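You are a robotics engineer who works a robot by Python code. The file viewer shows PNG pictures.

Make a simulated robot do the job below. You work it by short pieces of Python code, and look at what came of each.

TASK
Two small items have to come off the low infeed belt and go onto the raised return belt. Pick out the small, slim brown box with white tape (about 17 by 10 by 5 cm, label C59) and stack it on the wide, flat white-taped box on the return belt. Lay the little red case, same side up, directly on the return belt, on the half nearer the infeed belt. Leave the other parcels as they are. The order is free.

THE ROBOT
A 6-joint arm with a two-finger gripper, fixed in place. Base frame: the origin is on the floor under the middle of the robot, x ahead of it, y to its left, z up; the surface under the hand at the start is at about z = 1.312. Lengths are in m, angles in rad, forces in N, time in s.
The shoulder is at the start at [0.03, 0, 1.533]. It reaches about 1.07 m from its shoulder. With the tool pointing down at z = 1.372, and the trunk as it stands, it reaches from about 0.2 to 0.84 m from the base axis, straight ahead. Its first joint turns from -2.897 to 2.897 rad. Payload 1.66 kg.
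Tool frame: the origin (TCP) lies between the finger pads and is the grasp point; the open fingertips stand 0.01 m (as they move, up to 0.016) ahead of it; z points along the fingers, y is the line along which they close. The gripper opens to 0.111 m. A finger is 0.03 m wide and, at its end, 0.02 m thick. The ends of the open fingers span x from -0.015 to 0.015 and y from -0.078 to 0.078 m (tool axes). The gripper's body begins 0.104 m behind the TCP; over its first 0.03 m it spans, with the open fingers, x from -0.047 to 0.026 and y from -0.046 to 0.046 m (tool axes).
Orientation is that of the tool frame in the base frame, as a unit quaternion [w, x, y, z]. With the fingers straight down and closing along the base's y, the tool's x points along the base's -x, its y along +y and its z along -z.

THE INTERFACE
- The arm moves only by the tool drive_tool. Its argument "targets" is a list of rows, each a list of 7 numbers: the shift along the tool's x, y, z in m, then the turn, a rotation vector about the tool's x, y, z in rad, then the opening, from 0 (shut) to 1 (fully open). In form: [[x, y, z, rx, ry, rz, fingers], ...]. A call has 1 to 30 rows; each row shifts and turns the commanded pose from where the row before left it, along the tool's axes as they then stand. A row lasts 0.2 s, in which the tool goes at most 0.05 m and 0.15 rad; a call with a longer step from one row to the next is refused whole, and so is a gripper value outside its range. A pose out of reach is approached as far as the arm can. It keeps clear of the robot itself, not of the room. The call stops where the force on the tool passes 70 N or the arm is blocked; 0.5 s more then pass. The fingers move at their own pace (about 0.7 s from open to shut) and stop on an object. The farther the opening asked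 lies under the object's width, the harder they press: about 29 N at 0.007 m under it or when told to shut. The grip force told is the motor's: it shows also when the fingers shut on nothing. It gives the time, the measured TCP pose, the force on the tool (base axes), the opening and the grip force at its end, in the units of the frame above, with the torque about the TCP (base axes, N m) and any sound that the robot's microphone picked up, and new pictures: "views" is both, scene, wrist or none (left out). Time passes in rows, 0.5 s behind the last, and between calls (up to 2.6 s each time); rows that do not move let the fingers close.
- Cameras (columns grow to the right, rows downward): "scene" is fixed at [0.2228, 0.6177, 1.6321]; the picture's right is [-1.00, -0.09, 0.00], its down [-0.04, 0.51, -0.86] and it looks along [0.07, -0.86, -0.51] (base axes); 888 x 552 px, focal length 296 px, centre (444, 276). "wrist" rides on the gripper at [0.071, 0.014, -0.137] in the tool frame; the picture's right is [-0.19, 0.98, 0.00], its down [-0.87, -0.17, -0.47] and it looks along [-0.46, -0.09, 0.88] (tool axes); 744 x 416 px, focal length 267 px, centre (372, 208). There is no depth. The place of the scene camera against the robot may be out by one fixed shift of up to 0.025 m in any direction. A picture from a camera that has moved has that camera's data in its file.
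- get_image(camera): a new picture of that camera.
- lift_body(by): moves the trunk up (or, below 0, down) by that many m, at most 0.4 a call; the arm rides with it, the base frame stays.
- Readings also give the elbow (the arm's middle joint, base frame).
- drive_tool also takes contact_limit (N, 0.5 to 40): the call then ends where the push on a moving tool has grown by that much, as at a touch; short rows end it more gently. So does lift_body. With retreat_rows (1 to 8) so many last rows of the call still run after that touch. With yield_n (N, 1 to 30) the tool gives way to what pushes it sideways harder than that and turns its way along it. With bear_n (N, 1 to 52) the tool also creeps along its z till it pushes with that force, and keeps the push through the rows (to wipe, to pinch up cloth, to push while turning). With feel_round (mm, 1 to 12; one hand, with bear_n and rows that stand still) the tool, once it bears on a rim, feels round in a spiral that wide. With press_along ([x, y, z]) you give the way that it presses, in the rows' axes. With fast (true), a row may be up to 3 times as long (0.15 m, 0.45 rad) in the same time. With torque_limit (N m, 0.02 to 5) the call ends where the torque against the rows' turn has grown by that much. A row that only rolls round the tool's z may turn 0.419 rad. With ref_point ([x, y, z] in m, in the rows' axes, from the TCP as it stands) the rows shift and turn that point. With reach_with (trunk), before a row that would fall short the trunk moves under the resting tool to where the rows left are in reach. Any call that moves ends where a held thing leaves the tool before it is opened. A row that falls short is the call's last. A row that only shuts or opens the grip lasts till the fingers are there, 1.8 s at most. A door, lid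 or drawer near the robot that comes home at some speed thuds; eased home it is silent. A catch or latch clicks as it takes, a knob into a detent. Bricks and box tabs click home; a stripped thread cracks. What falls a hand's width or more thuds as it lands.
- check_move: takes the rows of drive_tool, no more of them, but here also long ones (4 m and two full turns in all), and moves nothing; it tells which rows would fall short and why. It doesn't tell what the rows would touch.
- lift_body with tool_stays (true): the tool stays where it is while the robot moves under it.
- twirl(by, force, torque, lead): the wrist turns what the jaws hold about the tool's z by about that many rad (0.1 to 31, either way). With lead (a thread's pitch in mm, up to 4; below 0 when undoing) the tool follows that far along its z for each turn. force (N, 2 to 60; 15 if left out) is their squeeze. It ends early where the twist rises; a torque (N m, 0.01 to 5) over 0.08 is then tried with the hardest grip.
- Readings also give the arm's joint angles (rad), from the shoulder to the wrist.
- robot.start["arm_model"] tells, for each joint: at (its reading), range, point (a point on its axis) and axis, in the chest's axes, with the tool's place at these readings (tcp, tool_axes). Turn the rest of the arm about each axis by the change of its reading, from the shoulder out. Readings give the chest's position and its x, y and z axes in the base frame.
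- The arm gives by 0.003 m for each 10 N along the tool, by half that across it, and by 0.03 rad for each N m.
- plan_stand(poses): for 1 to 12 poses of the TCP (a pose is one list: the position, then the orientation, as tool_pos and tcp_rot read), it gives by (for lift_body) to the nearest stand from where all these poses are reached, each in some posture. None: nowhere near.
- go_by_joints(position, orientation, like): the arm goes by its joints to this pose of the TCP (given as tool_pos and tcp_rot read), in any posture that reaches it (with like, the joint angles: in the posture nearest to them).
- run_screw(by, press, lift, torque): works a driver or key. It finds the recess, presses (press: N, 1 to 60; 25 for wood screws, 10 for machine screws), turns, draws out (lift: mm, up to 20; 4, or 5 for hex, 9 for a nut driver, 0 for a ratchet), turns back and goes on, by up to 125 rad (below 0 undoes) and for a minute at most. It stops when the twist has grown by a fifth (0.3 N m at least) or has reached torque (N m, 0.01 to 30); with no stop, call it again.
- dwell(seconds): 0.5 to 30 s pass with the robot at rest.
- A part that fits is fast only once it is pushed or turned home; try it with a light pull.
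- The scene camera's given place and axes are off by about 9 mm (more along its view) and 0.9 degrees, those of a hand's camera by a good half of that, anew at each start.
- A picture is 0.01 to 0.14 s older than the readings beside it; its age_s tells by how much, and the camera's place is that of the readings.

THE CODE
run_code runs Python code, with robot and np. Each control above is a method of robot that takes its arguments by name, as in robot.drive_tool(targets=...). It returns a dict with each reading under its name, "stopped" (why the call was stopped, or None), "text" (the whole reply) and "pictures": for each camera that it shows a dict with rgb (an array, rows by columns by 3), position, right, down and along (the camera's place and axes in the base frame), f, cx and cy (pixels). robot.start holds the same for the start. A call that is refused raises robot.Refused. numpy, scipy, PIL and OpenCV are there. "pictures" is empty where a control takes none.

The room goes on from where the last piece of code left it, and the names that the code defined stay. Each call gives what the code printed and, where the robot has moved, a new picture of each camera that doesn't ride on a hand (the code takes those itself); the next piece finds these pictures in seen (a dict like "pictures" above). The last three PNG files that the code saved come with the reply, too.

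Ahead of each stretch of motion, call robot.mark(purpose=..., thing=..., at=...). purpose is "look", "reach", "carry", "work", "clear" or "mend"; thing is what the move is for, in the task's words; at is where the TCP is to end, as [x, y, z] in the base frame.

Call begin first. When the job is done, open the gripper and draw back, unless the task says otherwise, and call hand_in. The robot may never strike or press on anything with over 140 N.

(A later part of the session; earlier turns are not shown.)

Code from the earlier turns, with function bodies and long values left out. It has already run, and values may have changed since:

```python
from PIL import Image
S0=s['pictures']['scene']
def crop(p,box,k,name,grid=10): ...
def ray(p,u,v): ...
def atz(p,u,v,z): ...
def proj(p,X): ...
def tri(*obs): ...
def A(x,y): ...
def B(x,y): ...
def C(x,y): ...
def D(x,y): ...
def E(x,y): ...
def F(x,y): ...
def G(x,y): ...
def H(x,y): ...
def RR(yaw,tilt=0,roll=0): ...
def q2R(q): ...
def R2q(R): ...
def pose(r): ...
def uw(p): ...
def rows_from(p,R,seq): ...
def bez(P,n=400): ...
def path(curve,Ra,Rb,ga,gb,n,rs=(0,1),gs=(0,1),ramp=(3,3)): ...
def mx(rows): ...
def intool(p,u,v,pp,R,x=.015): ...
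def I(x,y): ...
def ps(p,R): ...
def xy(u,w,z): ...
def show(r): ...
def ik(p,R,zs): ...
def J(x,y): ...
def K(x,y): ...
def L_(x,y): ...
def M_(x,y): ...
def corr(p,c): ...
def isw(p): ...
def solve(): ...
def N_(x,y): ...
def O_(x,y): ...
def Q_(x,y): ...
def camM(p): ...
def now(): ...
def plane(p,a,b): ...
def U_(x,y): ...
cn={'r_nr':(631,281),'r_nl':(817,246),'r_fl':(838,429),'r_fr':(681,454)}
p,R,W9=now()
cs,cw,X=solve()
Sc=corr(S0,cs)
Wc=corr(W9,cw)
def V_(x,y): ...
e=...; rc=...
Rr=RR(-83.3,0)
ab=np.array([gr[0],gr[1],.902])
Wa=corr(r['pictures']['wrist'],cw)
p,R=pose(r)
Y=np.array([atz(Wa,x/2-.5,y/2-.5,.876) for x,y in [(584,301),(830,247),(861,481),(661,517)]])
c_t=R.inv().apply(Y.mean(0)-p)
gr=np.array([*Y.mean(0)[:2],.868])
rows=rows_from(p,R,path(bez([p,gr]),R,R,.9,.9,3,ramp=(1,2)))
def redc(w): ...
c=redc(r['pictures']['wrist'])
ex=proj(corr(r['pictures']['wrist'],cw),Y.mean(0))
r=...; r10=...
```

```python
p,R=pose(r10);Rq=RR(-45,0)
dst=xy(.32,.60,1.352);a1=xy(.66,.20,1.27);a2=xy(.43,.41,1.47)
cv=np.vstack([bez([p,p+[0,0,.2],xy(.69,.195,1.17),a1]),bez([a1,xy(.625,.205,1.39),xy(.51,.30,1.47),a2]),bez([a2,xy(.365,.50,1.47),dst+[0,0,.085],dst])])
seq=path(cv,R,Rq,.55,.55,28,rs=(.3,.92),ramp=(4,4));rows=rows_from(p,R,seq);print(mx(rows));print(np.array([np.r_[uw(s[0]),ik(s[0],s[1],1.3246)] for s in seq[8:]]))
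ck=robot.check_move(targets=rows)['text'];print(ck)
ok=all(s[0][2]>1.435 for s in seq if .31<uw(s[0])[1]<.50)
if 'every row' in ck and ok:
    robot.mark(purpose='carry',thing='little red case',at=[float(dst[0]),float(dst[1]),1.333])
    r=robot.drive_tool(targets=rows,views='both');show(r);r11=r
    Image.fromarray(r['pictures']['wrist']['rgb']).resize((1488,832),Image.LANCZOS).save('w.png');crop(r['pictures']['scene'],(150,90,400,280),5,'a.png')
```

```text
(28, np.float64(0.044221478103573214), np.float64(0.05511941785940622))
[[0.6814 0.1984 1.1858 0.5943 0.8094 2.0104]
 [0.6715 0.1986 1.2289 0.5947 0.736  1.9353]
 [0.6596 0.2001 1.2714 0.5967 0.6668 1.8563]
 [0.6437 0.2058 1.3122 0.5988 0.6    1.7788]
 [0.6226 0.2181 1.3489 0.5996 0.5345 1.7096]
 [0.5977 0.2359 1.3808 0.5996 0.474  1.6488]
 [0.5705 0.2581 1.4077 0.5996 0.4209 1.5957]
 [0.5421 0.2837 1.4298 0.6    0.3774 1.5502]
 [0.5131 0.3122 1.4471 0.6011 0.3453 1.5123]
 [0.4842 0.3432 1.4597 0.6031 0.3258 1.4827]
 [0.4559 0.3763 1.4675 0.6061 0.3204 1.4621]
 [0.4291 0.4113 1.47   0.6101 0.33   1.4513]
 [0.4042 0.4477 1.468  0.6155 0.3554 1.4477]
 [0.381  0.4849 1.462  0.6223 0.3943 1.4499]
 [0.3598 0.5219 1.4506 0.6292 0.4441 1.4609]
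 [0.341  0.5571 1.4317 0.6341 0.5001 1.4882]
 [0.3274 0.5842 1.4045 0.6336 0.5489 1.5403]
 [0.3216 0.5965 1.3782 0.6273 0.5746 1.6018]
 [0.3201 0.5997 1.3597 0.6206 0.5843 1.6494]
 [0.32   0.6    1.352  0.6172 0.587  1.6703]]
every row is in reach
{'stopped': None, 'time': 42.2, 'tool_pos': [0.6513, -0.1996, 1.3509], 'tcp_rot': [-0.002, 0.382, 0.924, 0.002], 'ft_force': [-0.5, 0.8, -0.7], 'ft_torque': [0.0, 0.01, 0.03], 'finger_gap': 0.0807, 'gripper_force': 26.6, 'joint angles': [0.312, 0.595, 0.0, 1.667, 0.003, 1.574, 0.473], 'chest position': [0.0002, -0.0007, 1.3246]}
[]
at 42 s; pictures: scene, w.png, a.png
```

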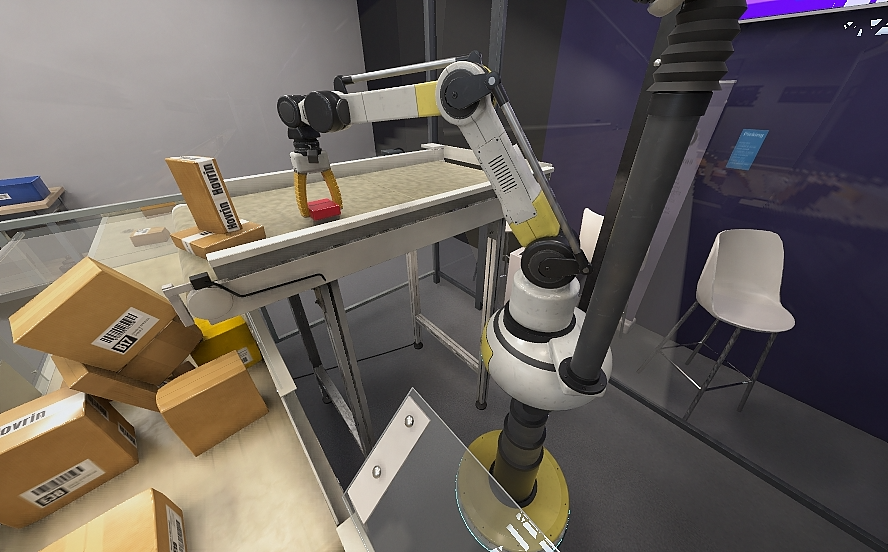

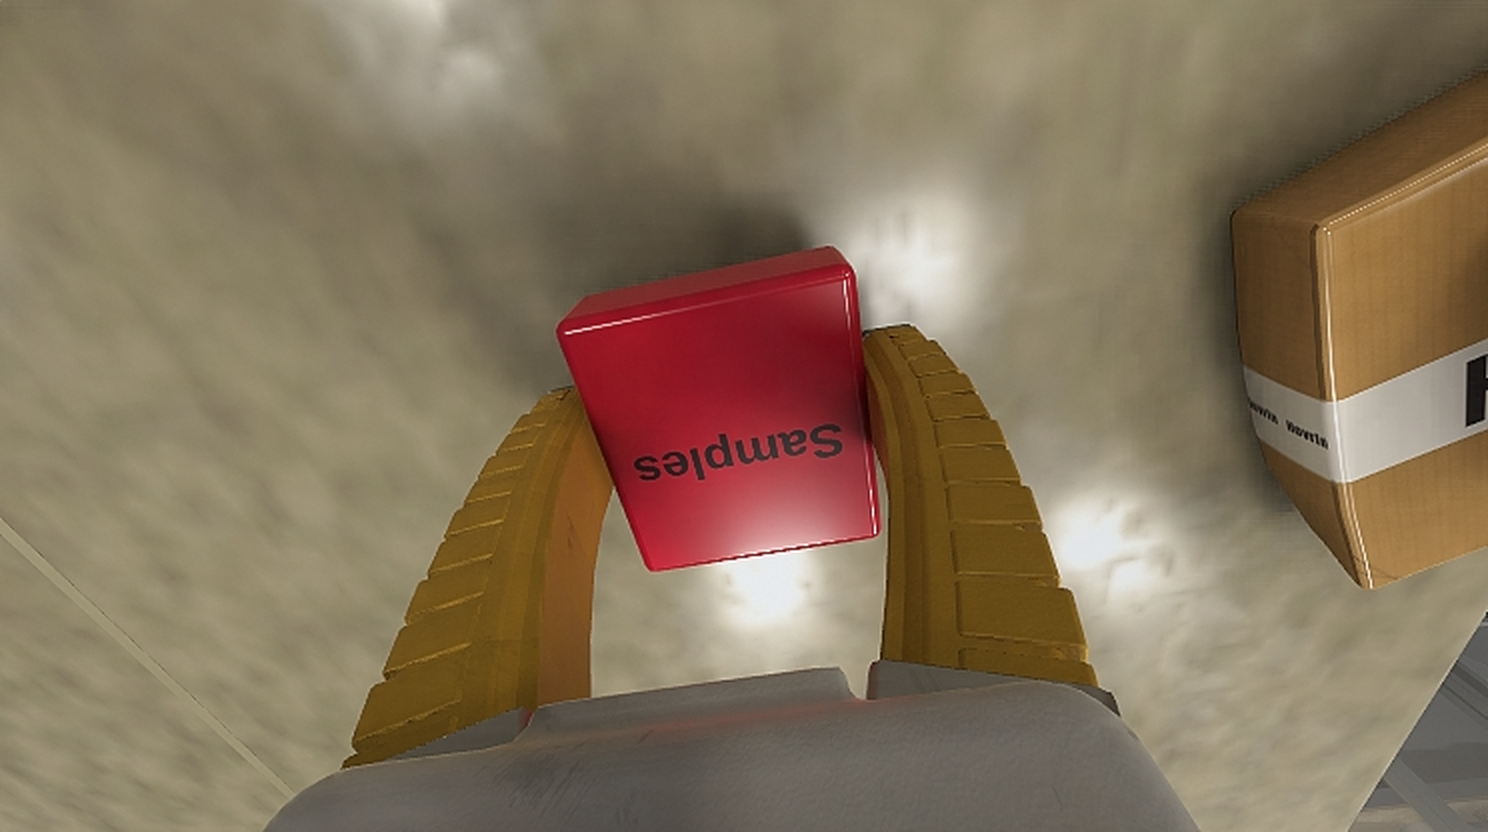

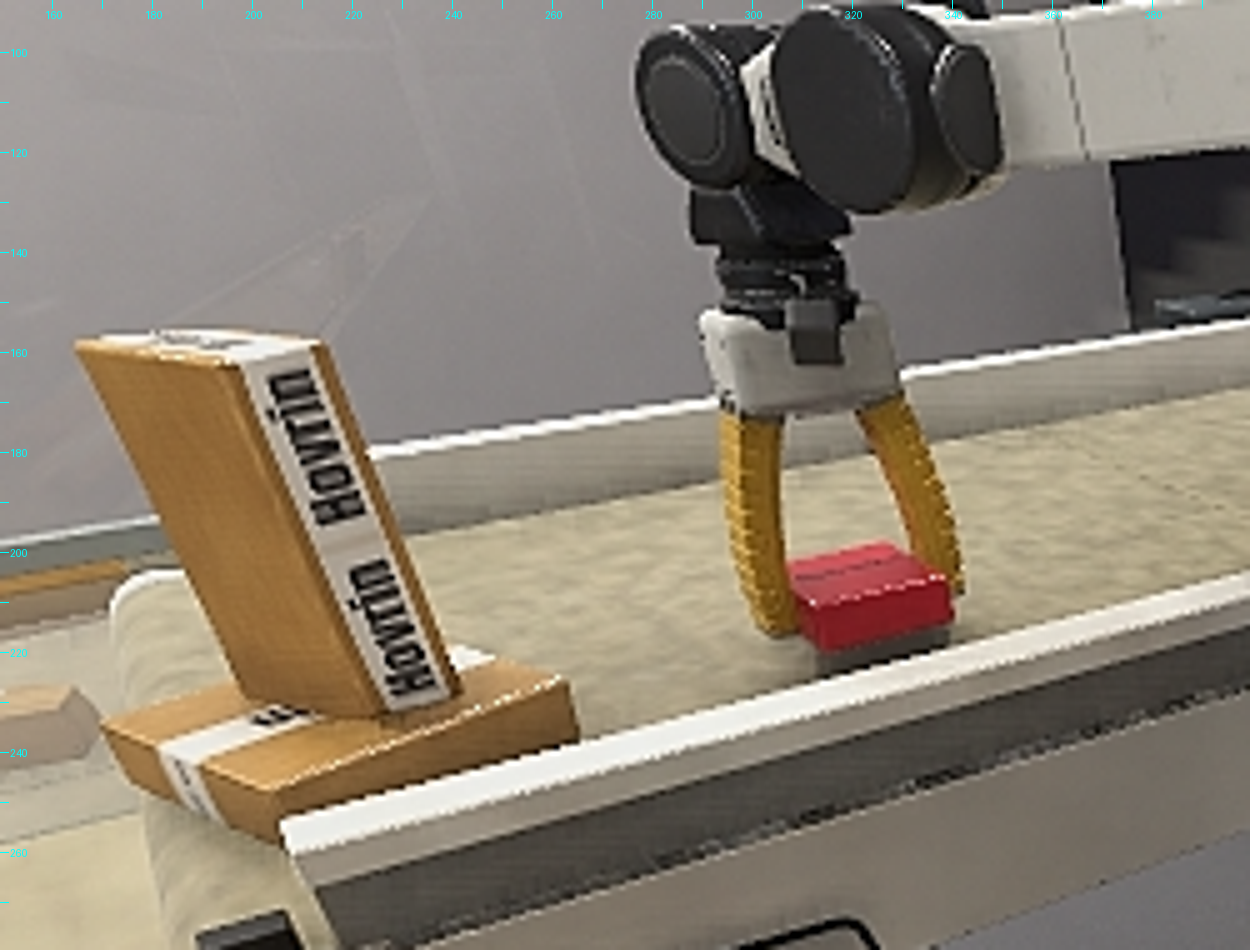

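```python
Wa=corr(r11['pictures']['wrist'],cw);t_=atz(Wa,1325/2,226/2,1.345);print(t_,[atz(Wa,1231/2,212/2,z) for z in(1.30,1.306,1.312)])
p,R,_=now();print(p)
zs=[p[2]-.005,p[2]-.01]+[p[2]-.01-.002*i for i in range(1,13)]
r=robot.drive_tool(targets=rows_from(p,R,[(np.array([p[0],p[1],z]),R,.55) for z in zs]),contact_limit=3.5,views='both');show(r)
Image.fromarray(r['pictures']['wrist']['rgb']).resize((1488,832),Image.LANCZOS).save('w.png');crop(r['pictures']['scene'],(150,90,400,280),5,'a.png')
```

```text
[ 0.7499 -0.0654  1.345 ] [array([ 0.762 , -0.0602,  1.3   ]), array([ 0.7572, -0.0624,  1.306 ]), array([ 0.7524, -0.0647,  1.312 ])]
[ 0.6514 -0.2004  1.3509]
{'stopped': "stopped in row 9: the force on the tool changed by as much as was asked; the commanded pose now lies on the row's line, as far along as the tool got", 'time': 44.5, 'tool_pos': [0.6508, -0.2006, 1.331], 'tcp_rot': [-0.002, 0.382, 0.924, 0.002], 'ft_force': [0.3, 0.2, 0.9], 'ft_torque': [-0.06, 0.01, -0.03], 'finger_gap': 0.0807, 'gripper_force': 27.1, 'joint angles': [0.312, 0.602, 0.0, 1.723, 0.003, 1.574, 0.473], 'chest position': [0.0002, -0.0006, 1.3246]}
[]
at 45 s; pictures: scene, w.png, a.png
```

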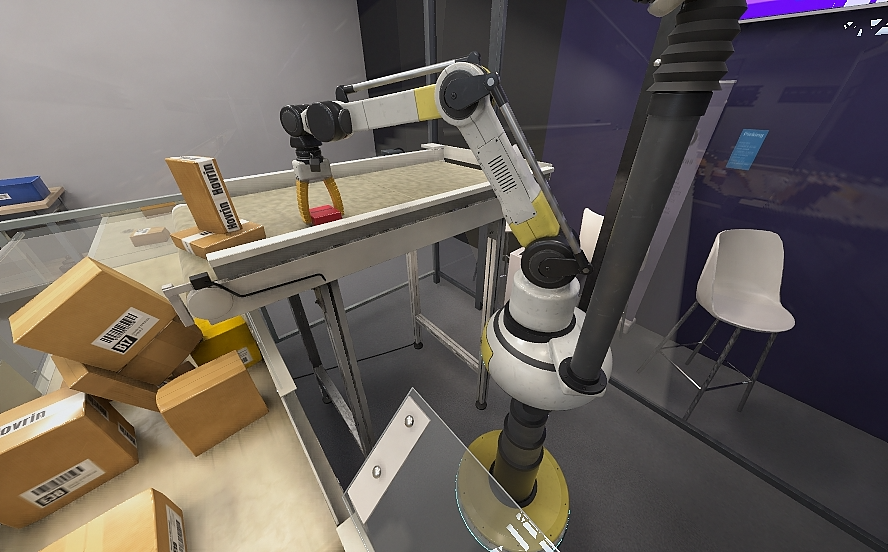

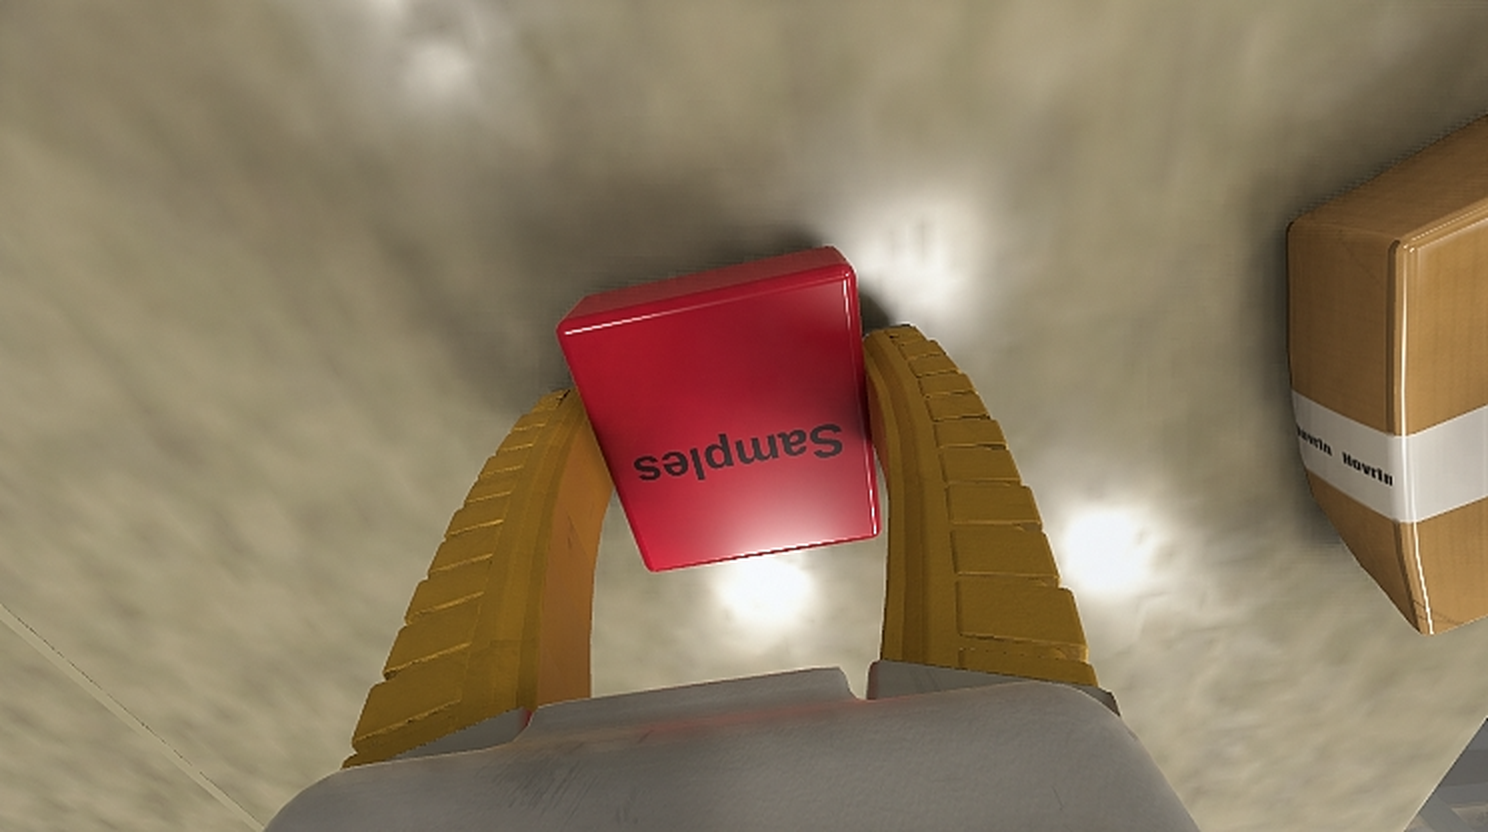

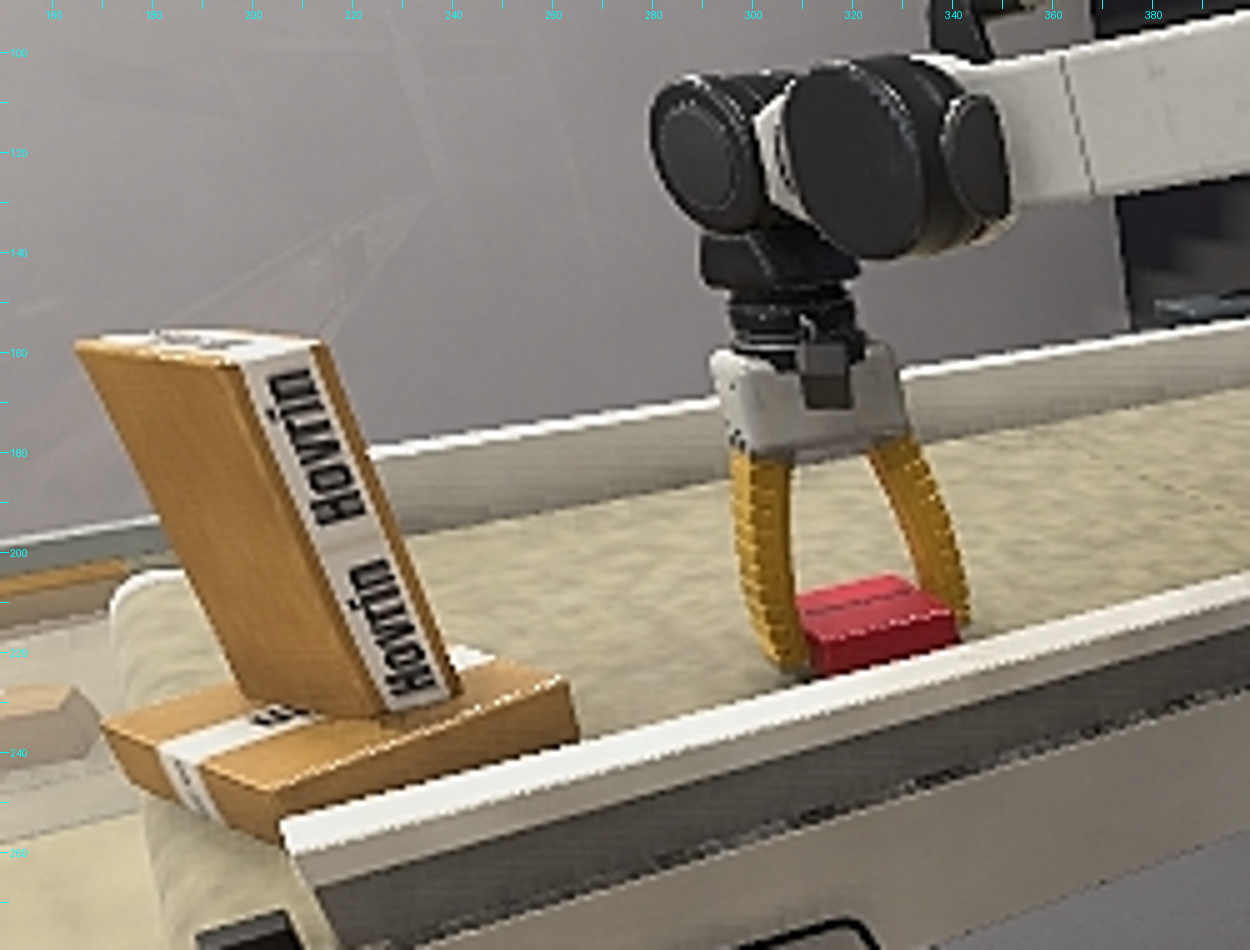

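```python
p,R=pose(r);end=p+[-.03,-.01,.19]
robot.mark(purpose='clear',thing='little red case',at=end.tolist())
rows=[[0,0,0,0,0,0,1.]]+rows_from(p,R,path(bez([p,p+[0,0,.11],end]),R,R,1,1,7,ramp=(2,3)));print(mx(rows))
r=robot.drive_tool(targets=rows,views='both');show(r)
Wf=robot.get_image(camera='wrist')['pictures']['wrist'];Sf=robot.get_image(camera='scene')['pictures']['scene']
Image.fromarray(Wf['rgb']).resize((1488,832),Image.LANCZOS).save('w.png');crop(Wf,(540,110,744,300),6,'a.png')
df=np.abs(Sf['rgb'].astype(int)-S0['rgb'].astype(int)).max(2);Image.fromarray(np.clip(df*4,0,255).astype('uint8')).save('d.png')
c=redc(Wf);print('case u,w',uw(atz(corr(Wf,cw),c[0],c[1],1.338)),'belt far end',uw(atz(Sc,*G(685,245)[1:],1.312)),uw(atz(Sc,*G(1040,335)[1:],1.312)))
```

```text
(8, np.float64(0.03953285240913513), np.float64(0.0))
{'stopped': None, 'time': 47.0, 'tool_pos': [0.6212, -0.2089, 1.5197], 'tcp_rot': [-0.002, 0.382, 0.924, 0.002], 'ft_force': [0.5, -0.6, 0.0], 'ft_torque': [-0.01, 0.03, -0.04], 'finger_gap': 0.1107, 'gripper_force': 0.0, 'joint angles': [0.34, 0.595, 0.0, 1.166, 0.003, 1.574, 0.445], 'chest position': [0.0005, -0.0008, 1.3245]}
[]
case u,w [0.309  0.5966 1.338 ] belt far end [-0.5014  1.0221  1.312 ] [-0.4778  0.586   1.312 ]
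at 47 s; pictures: scene, w.png, a.png, d.png
```

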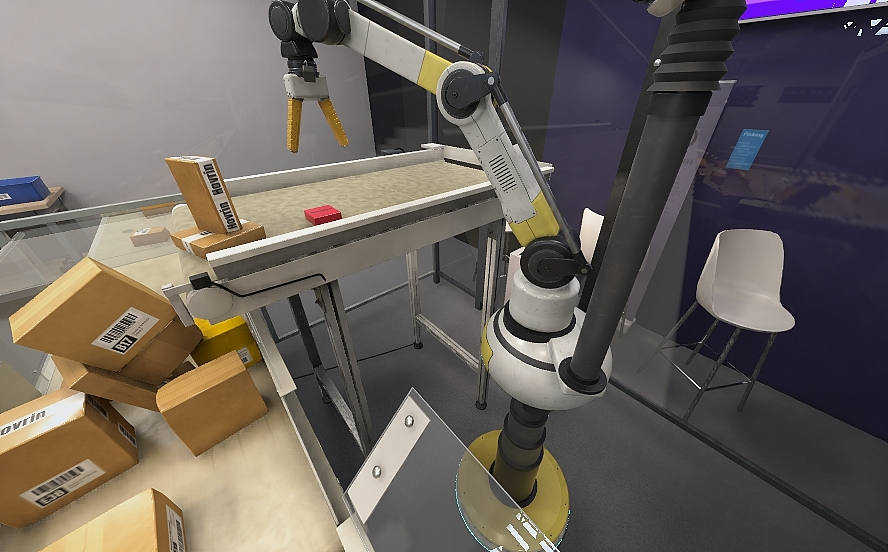

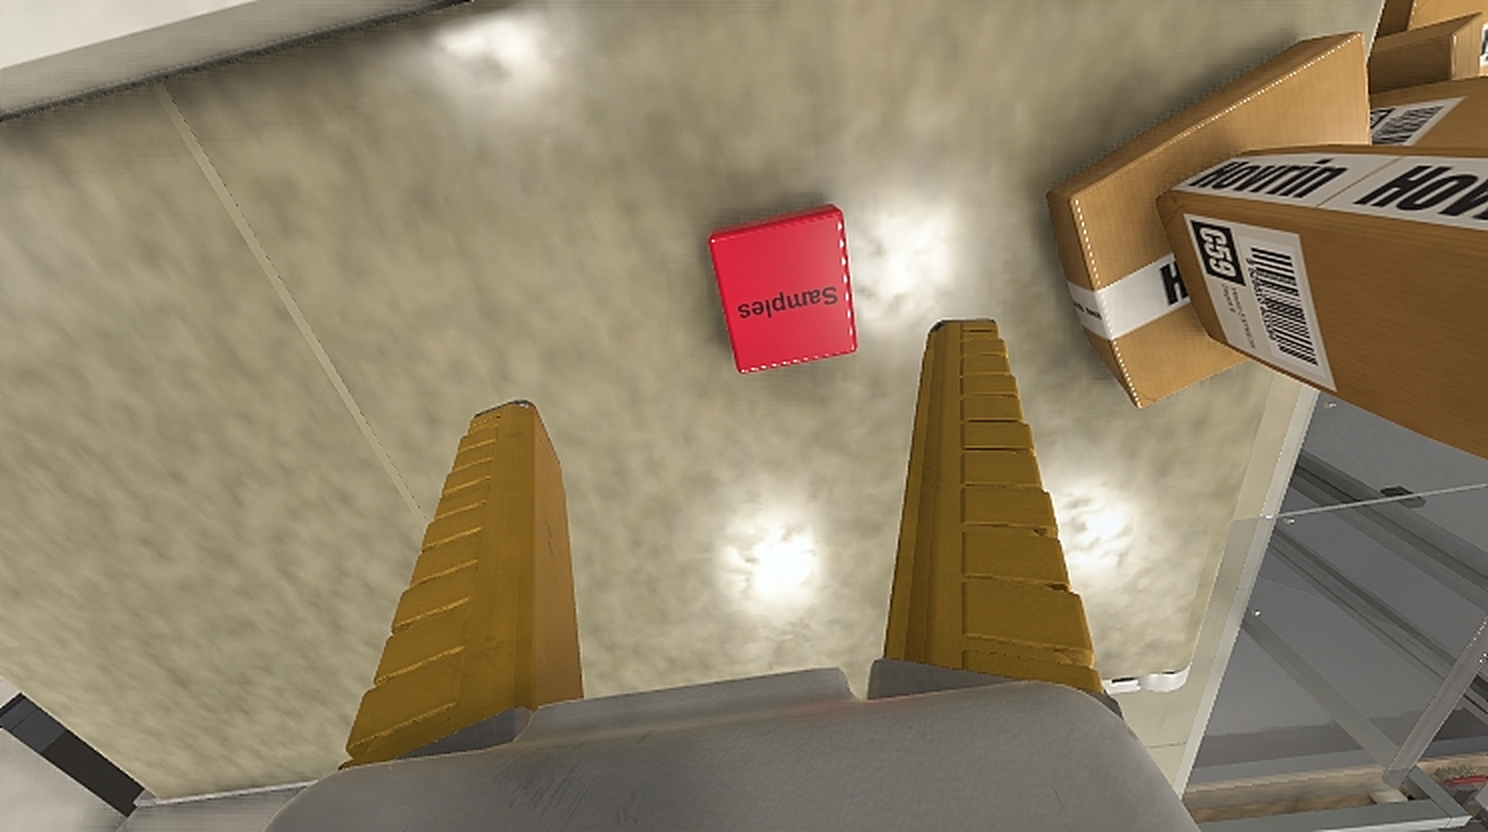

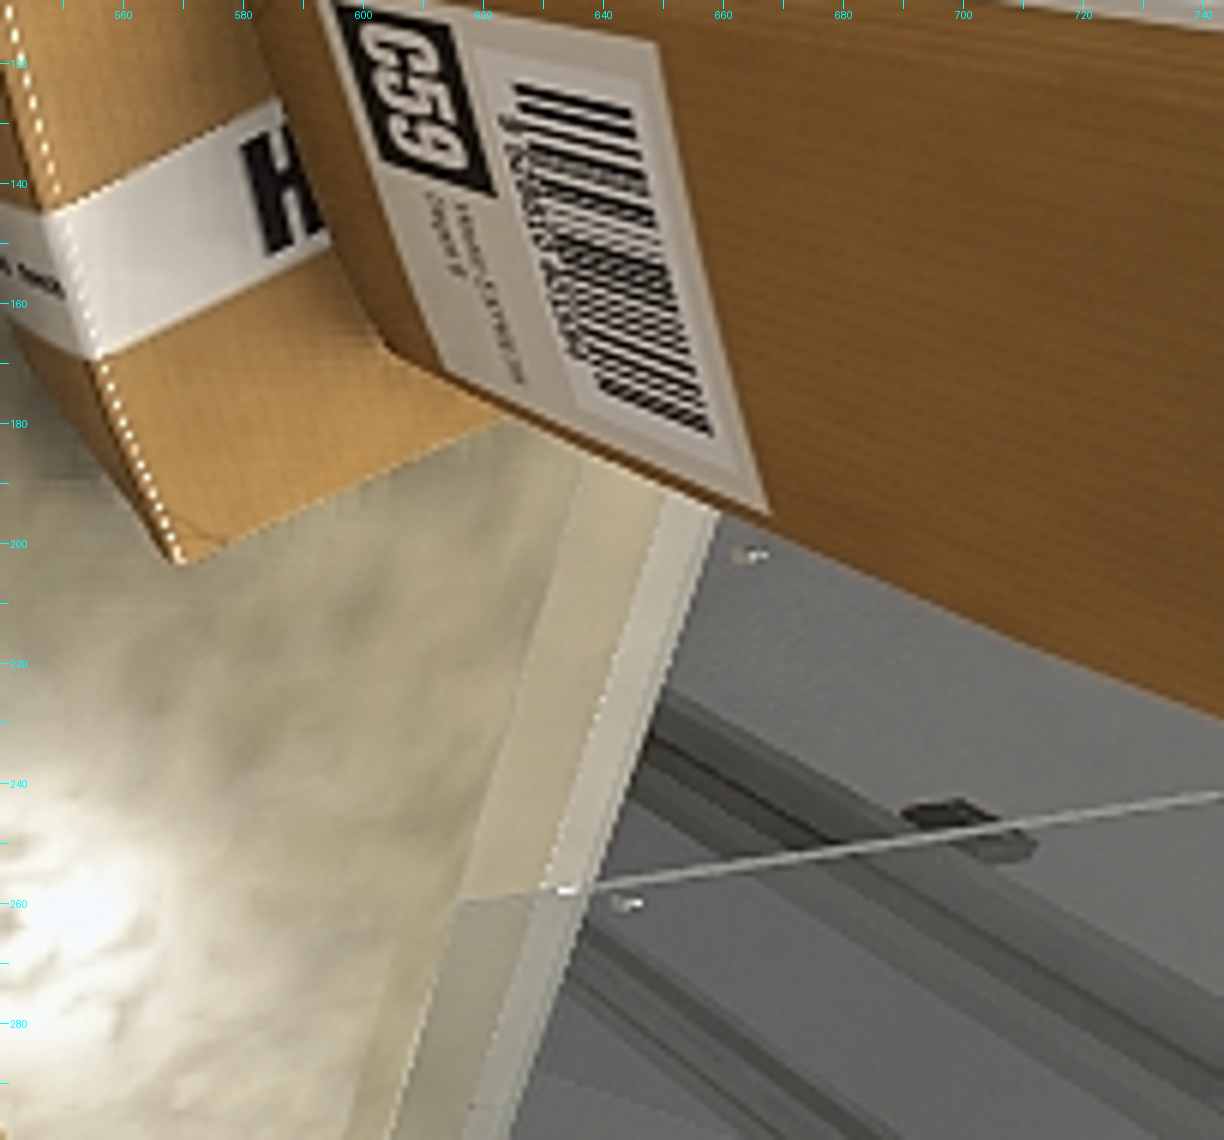

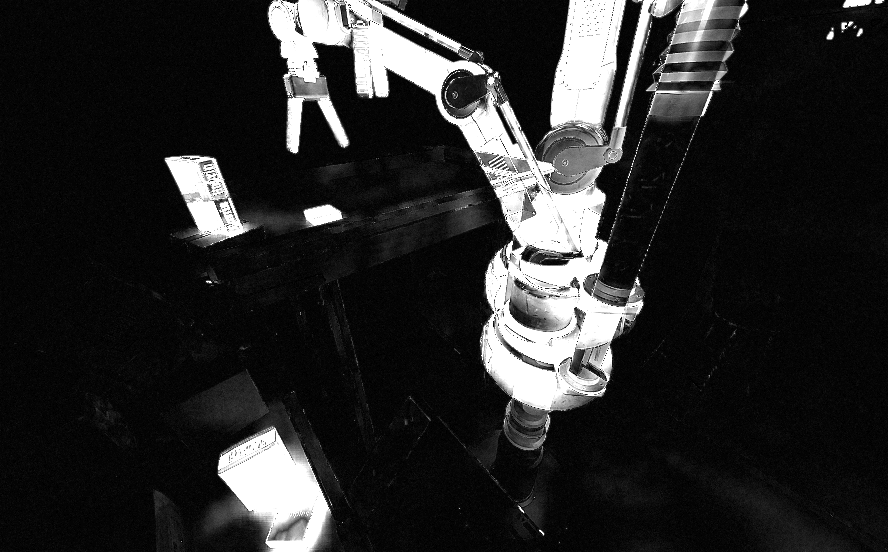

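Request:
hand_in()

```text
Handed in.
```

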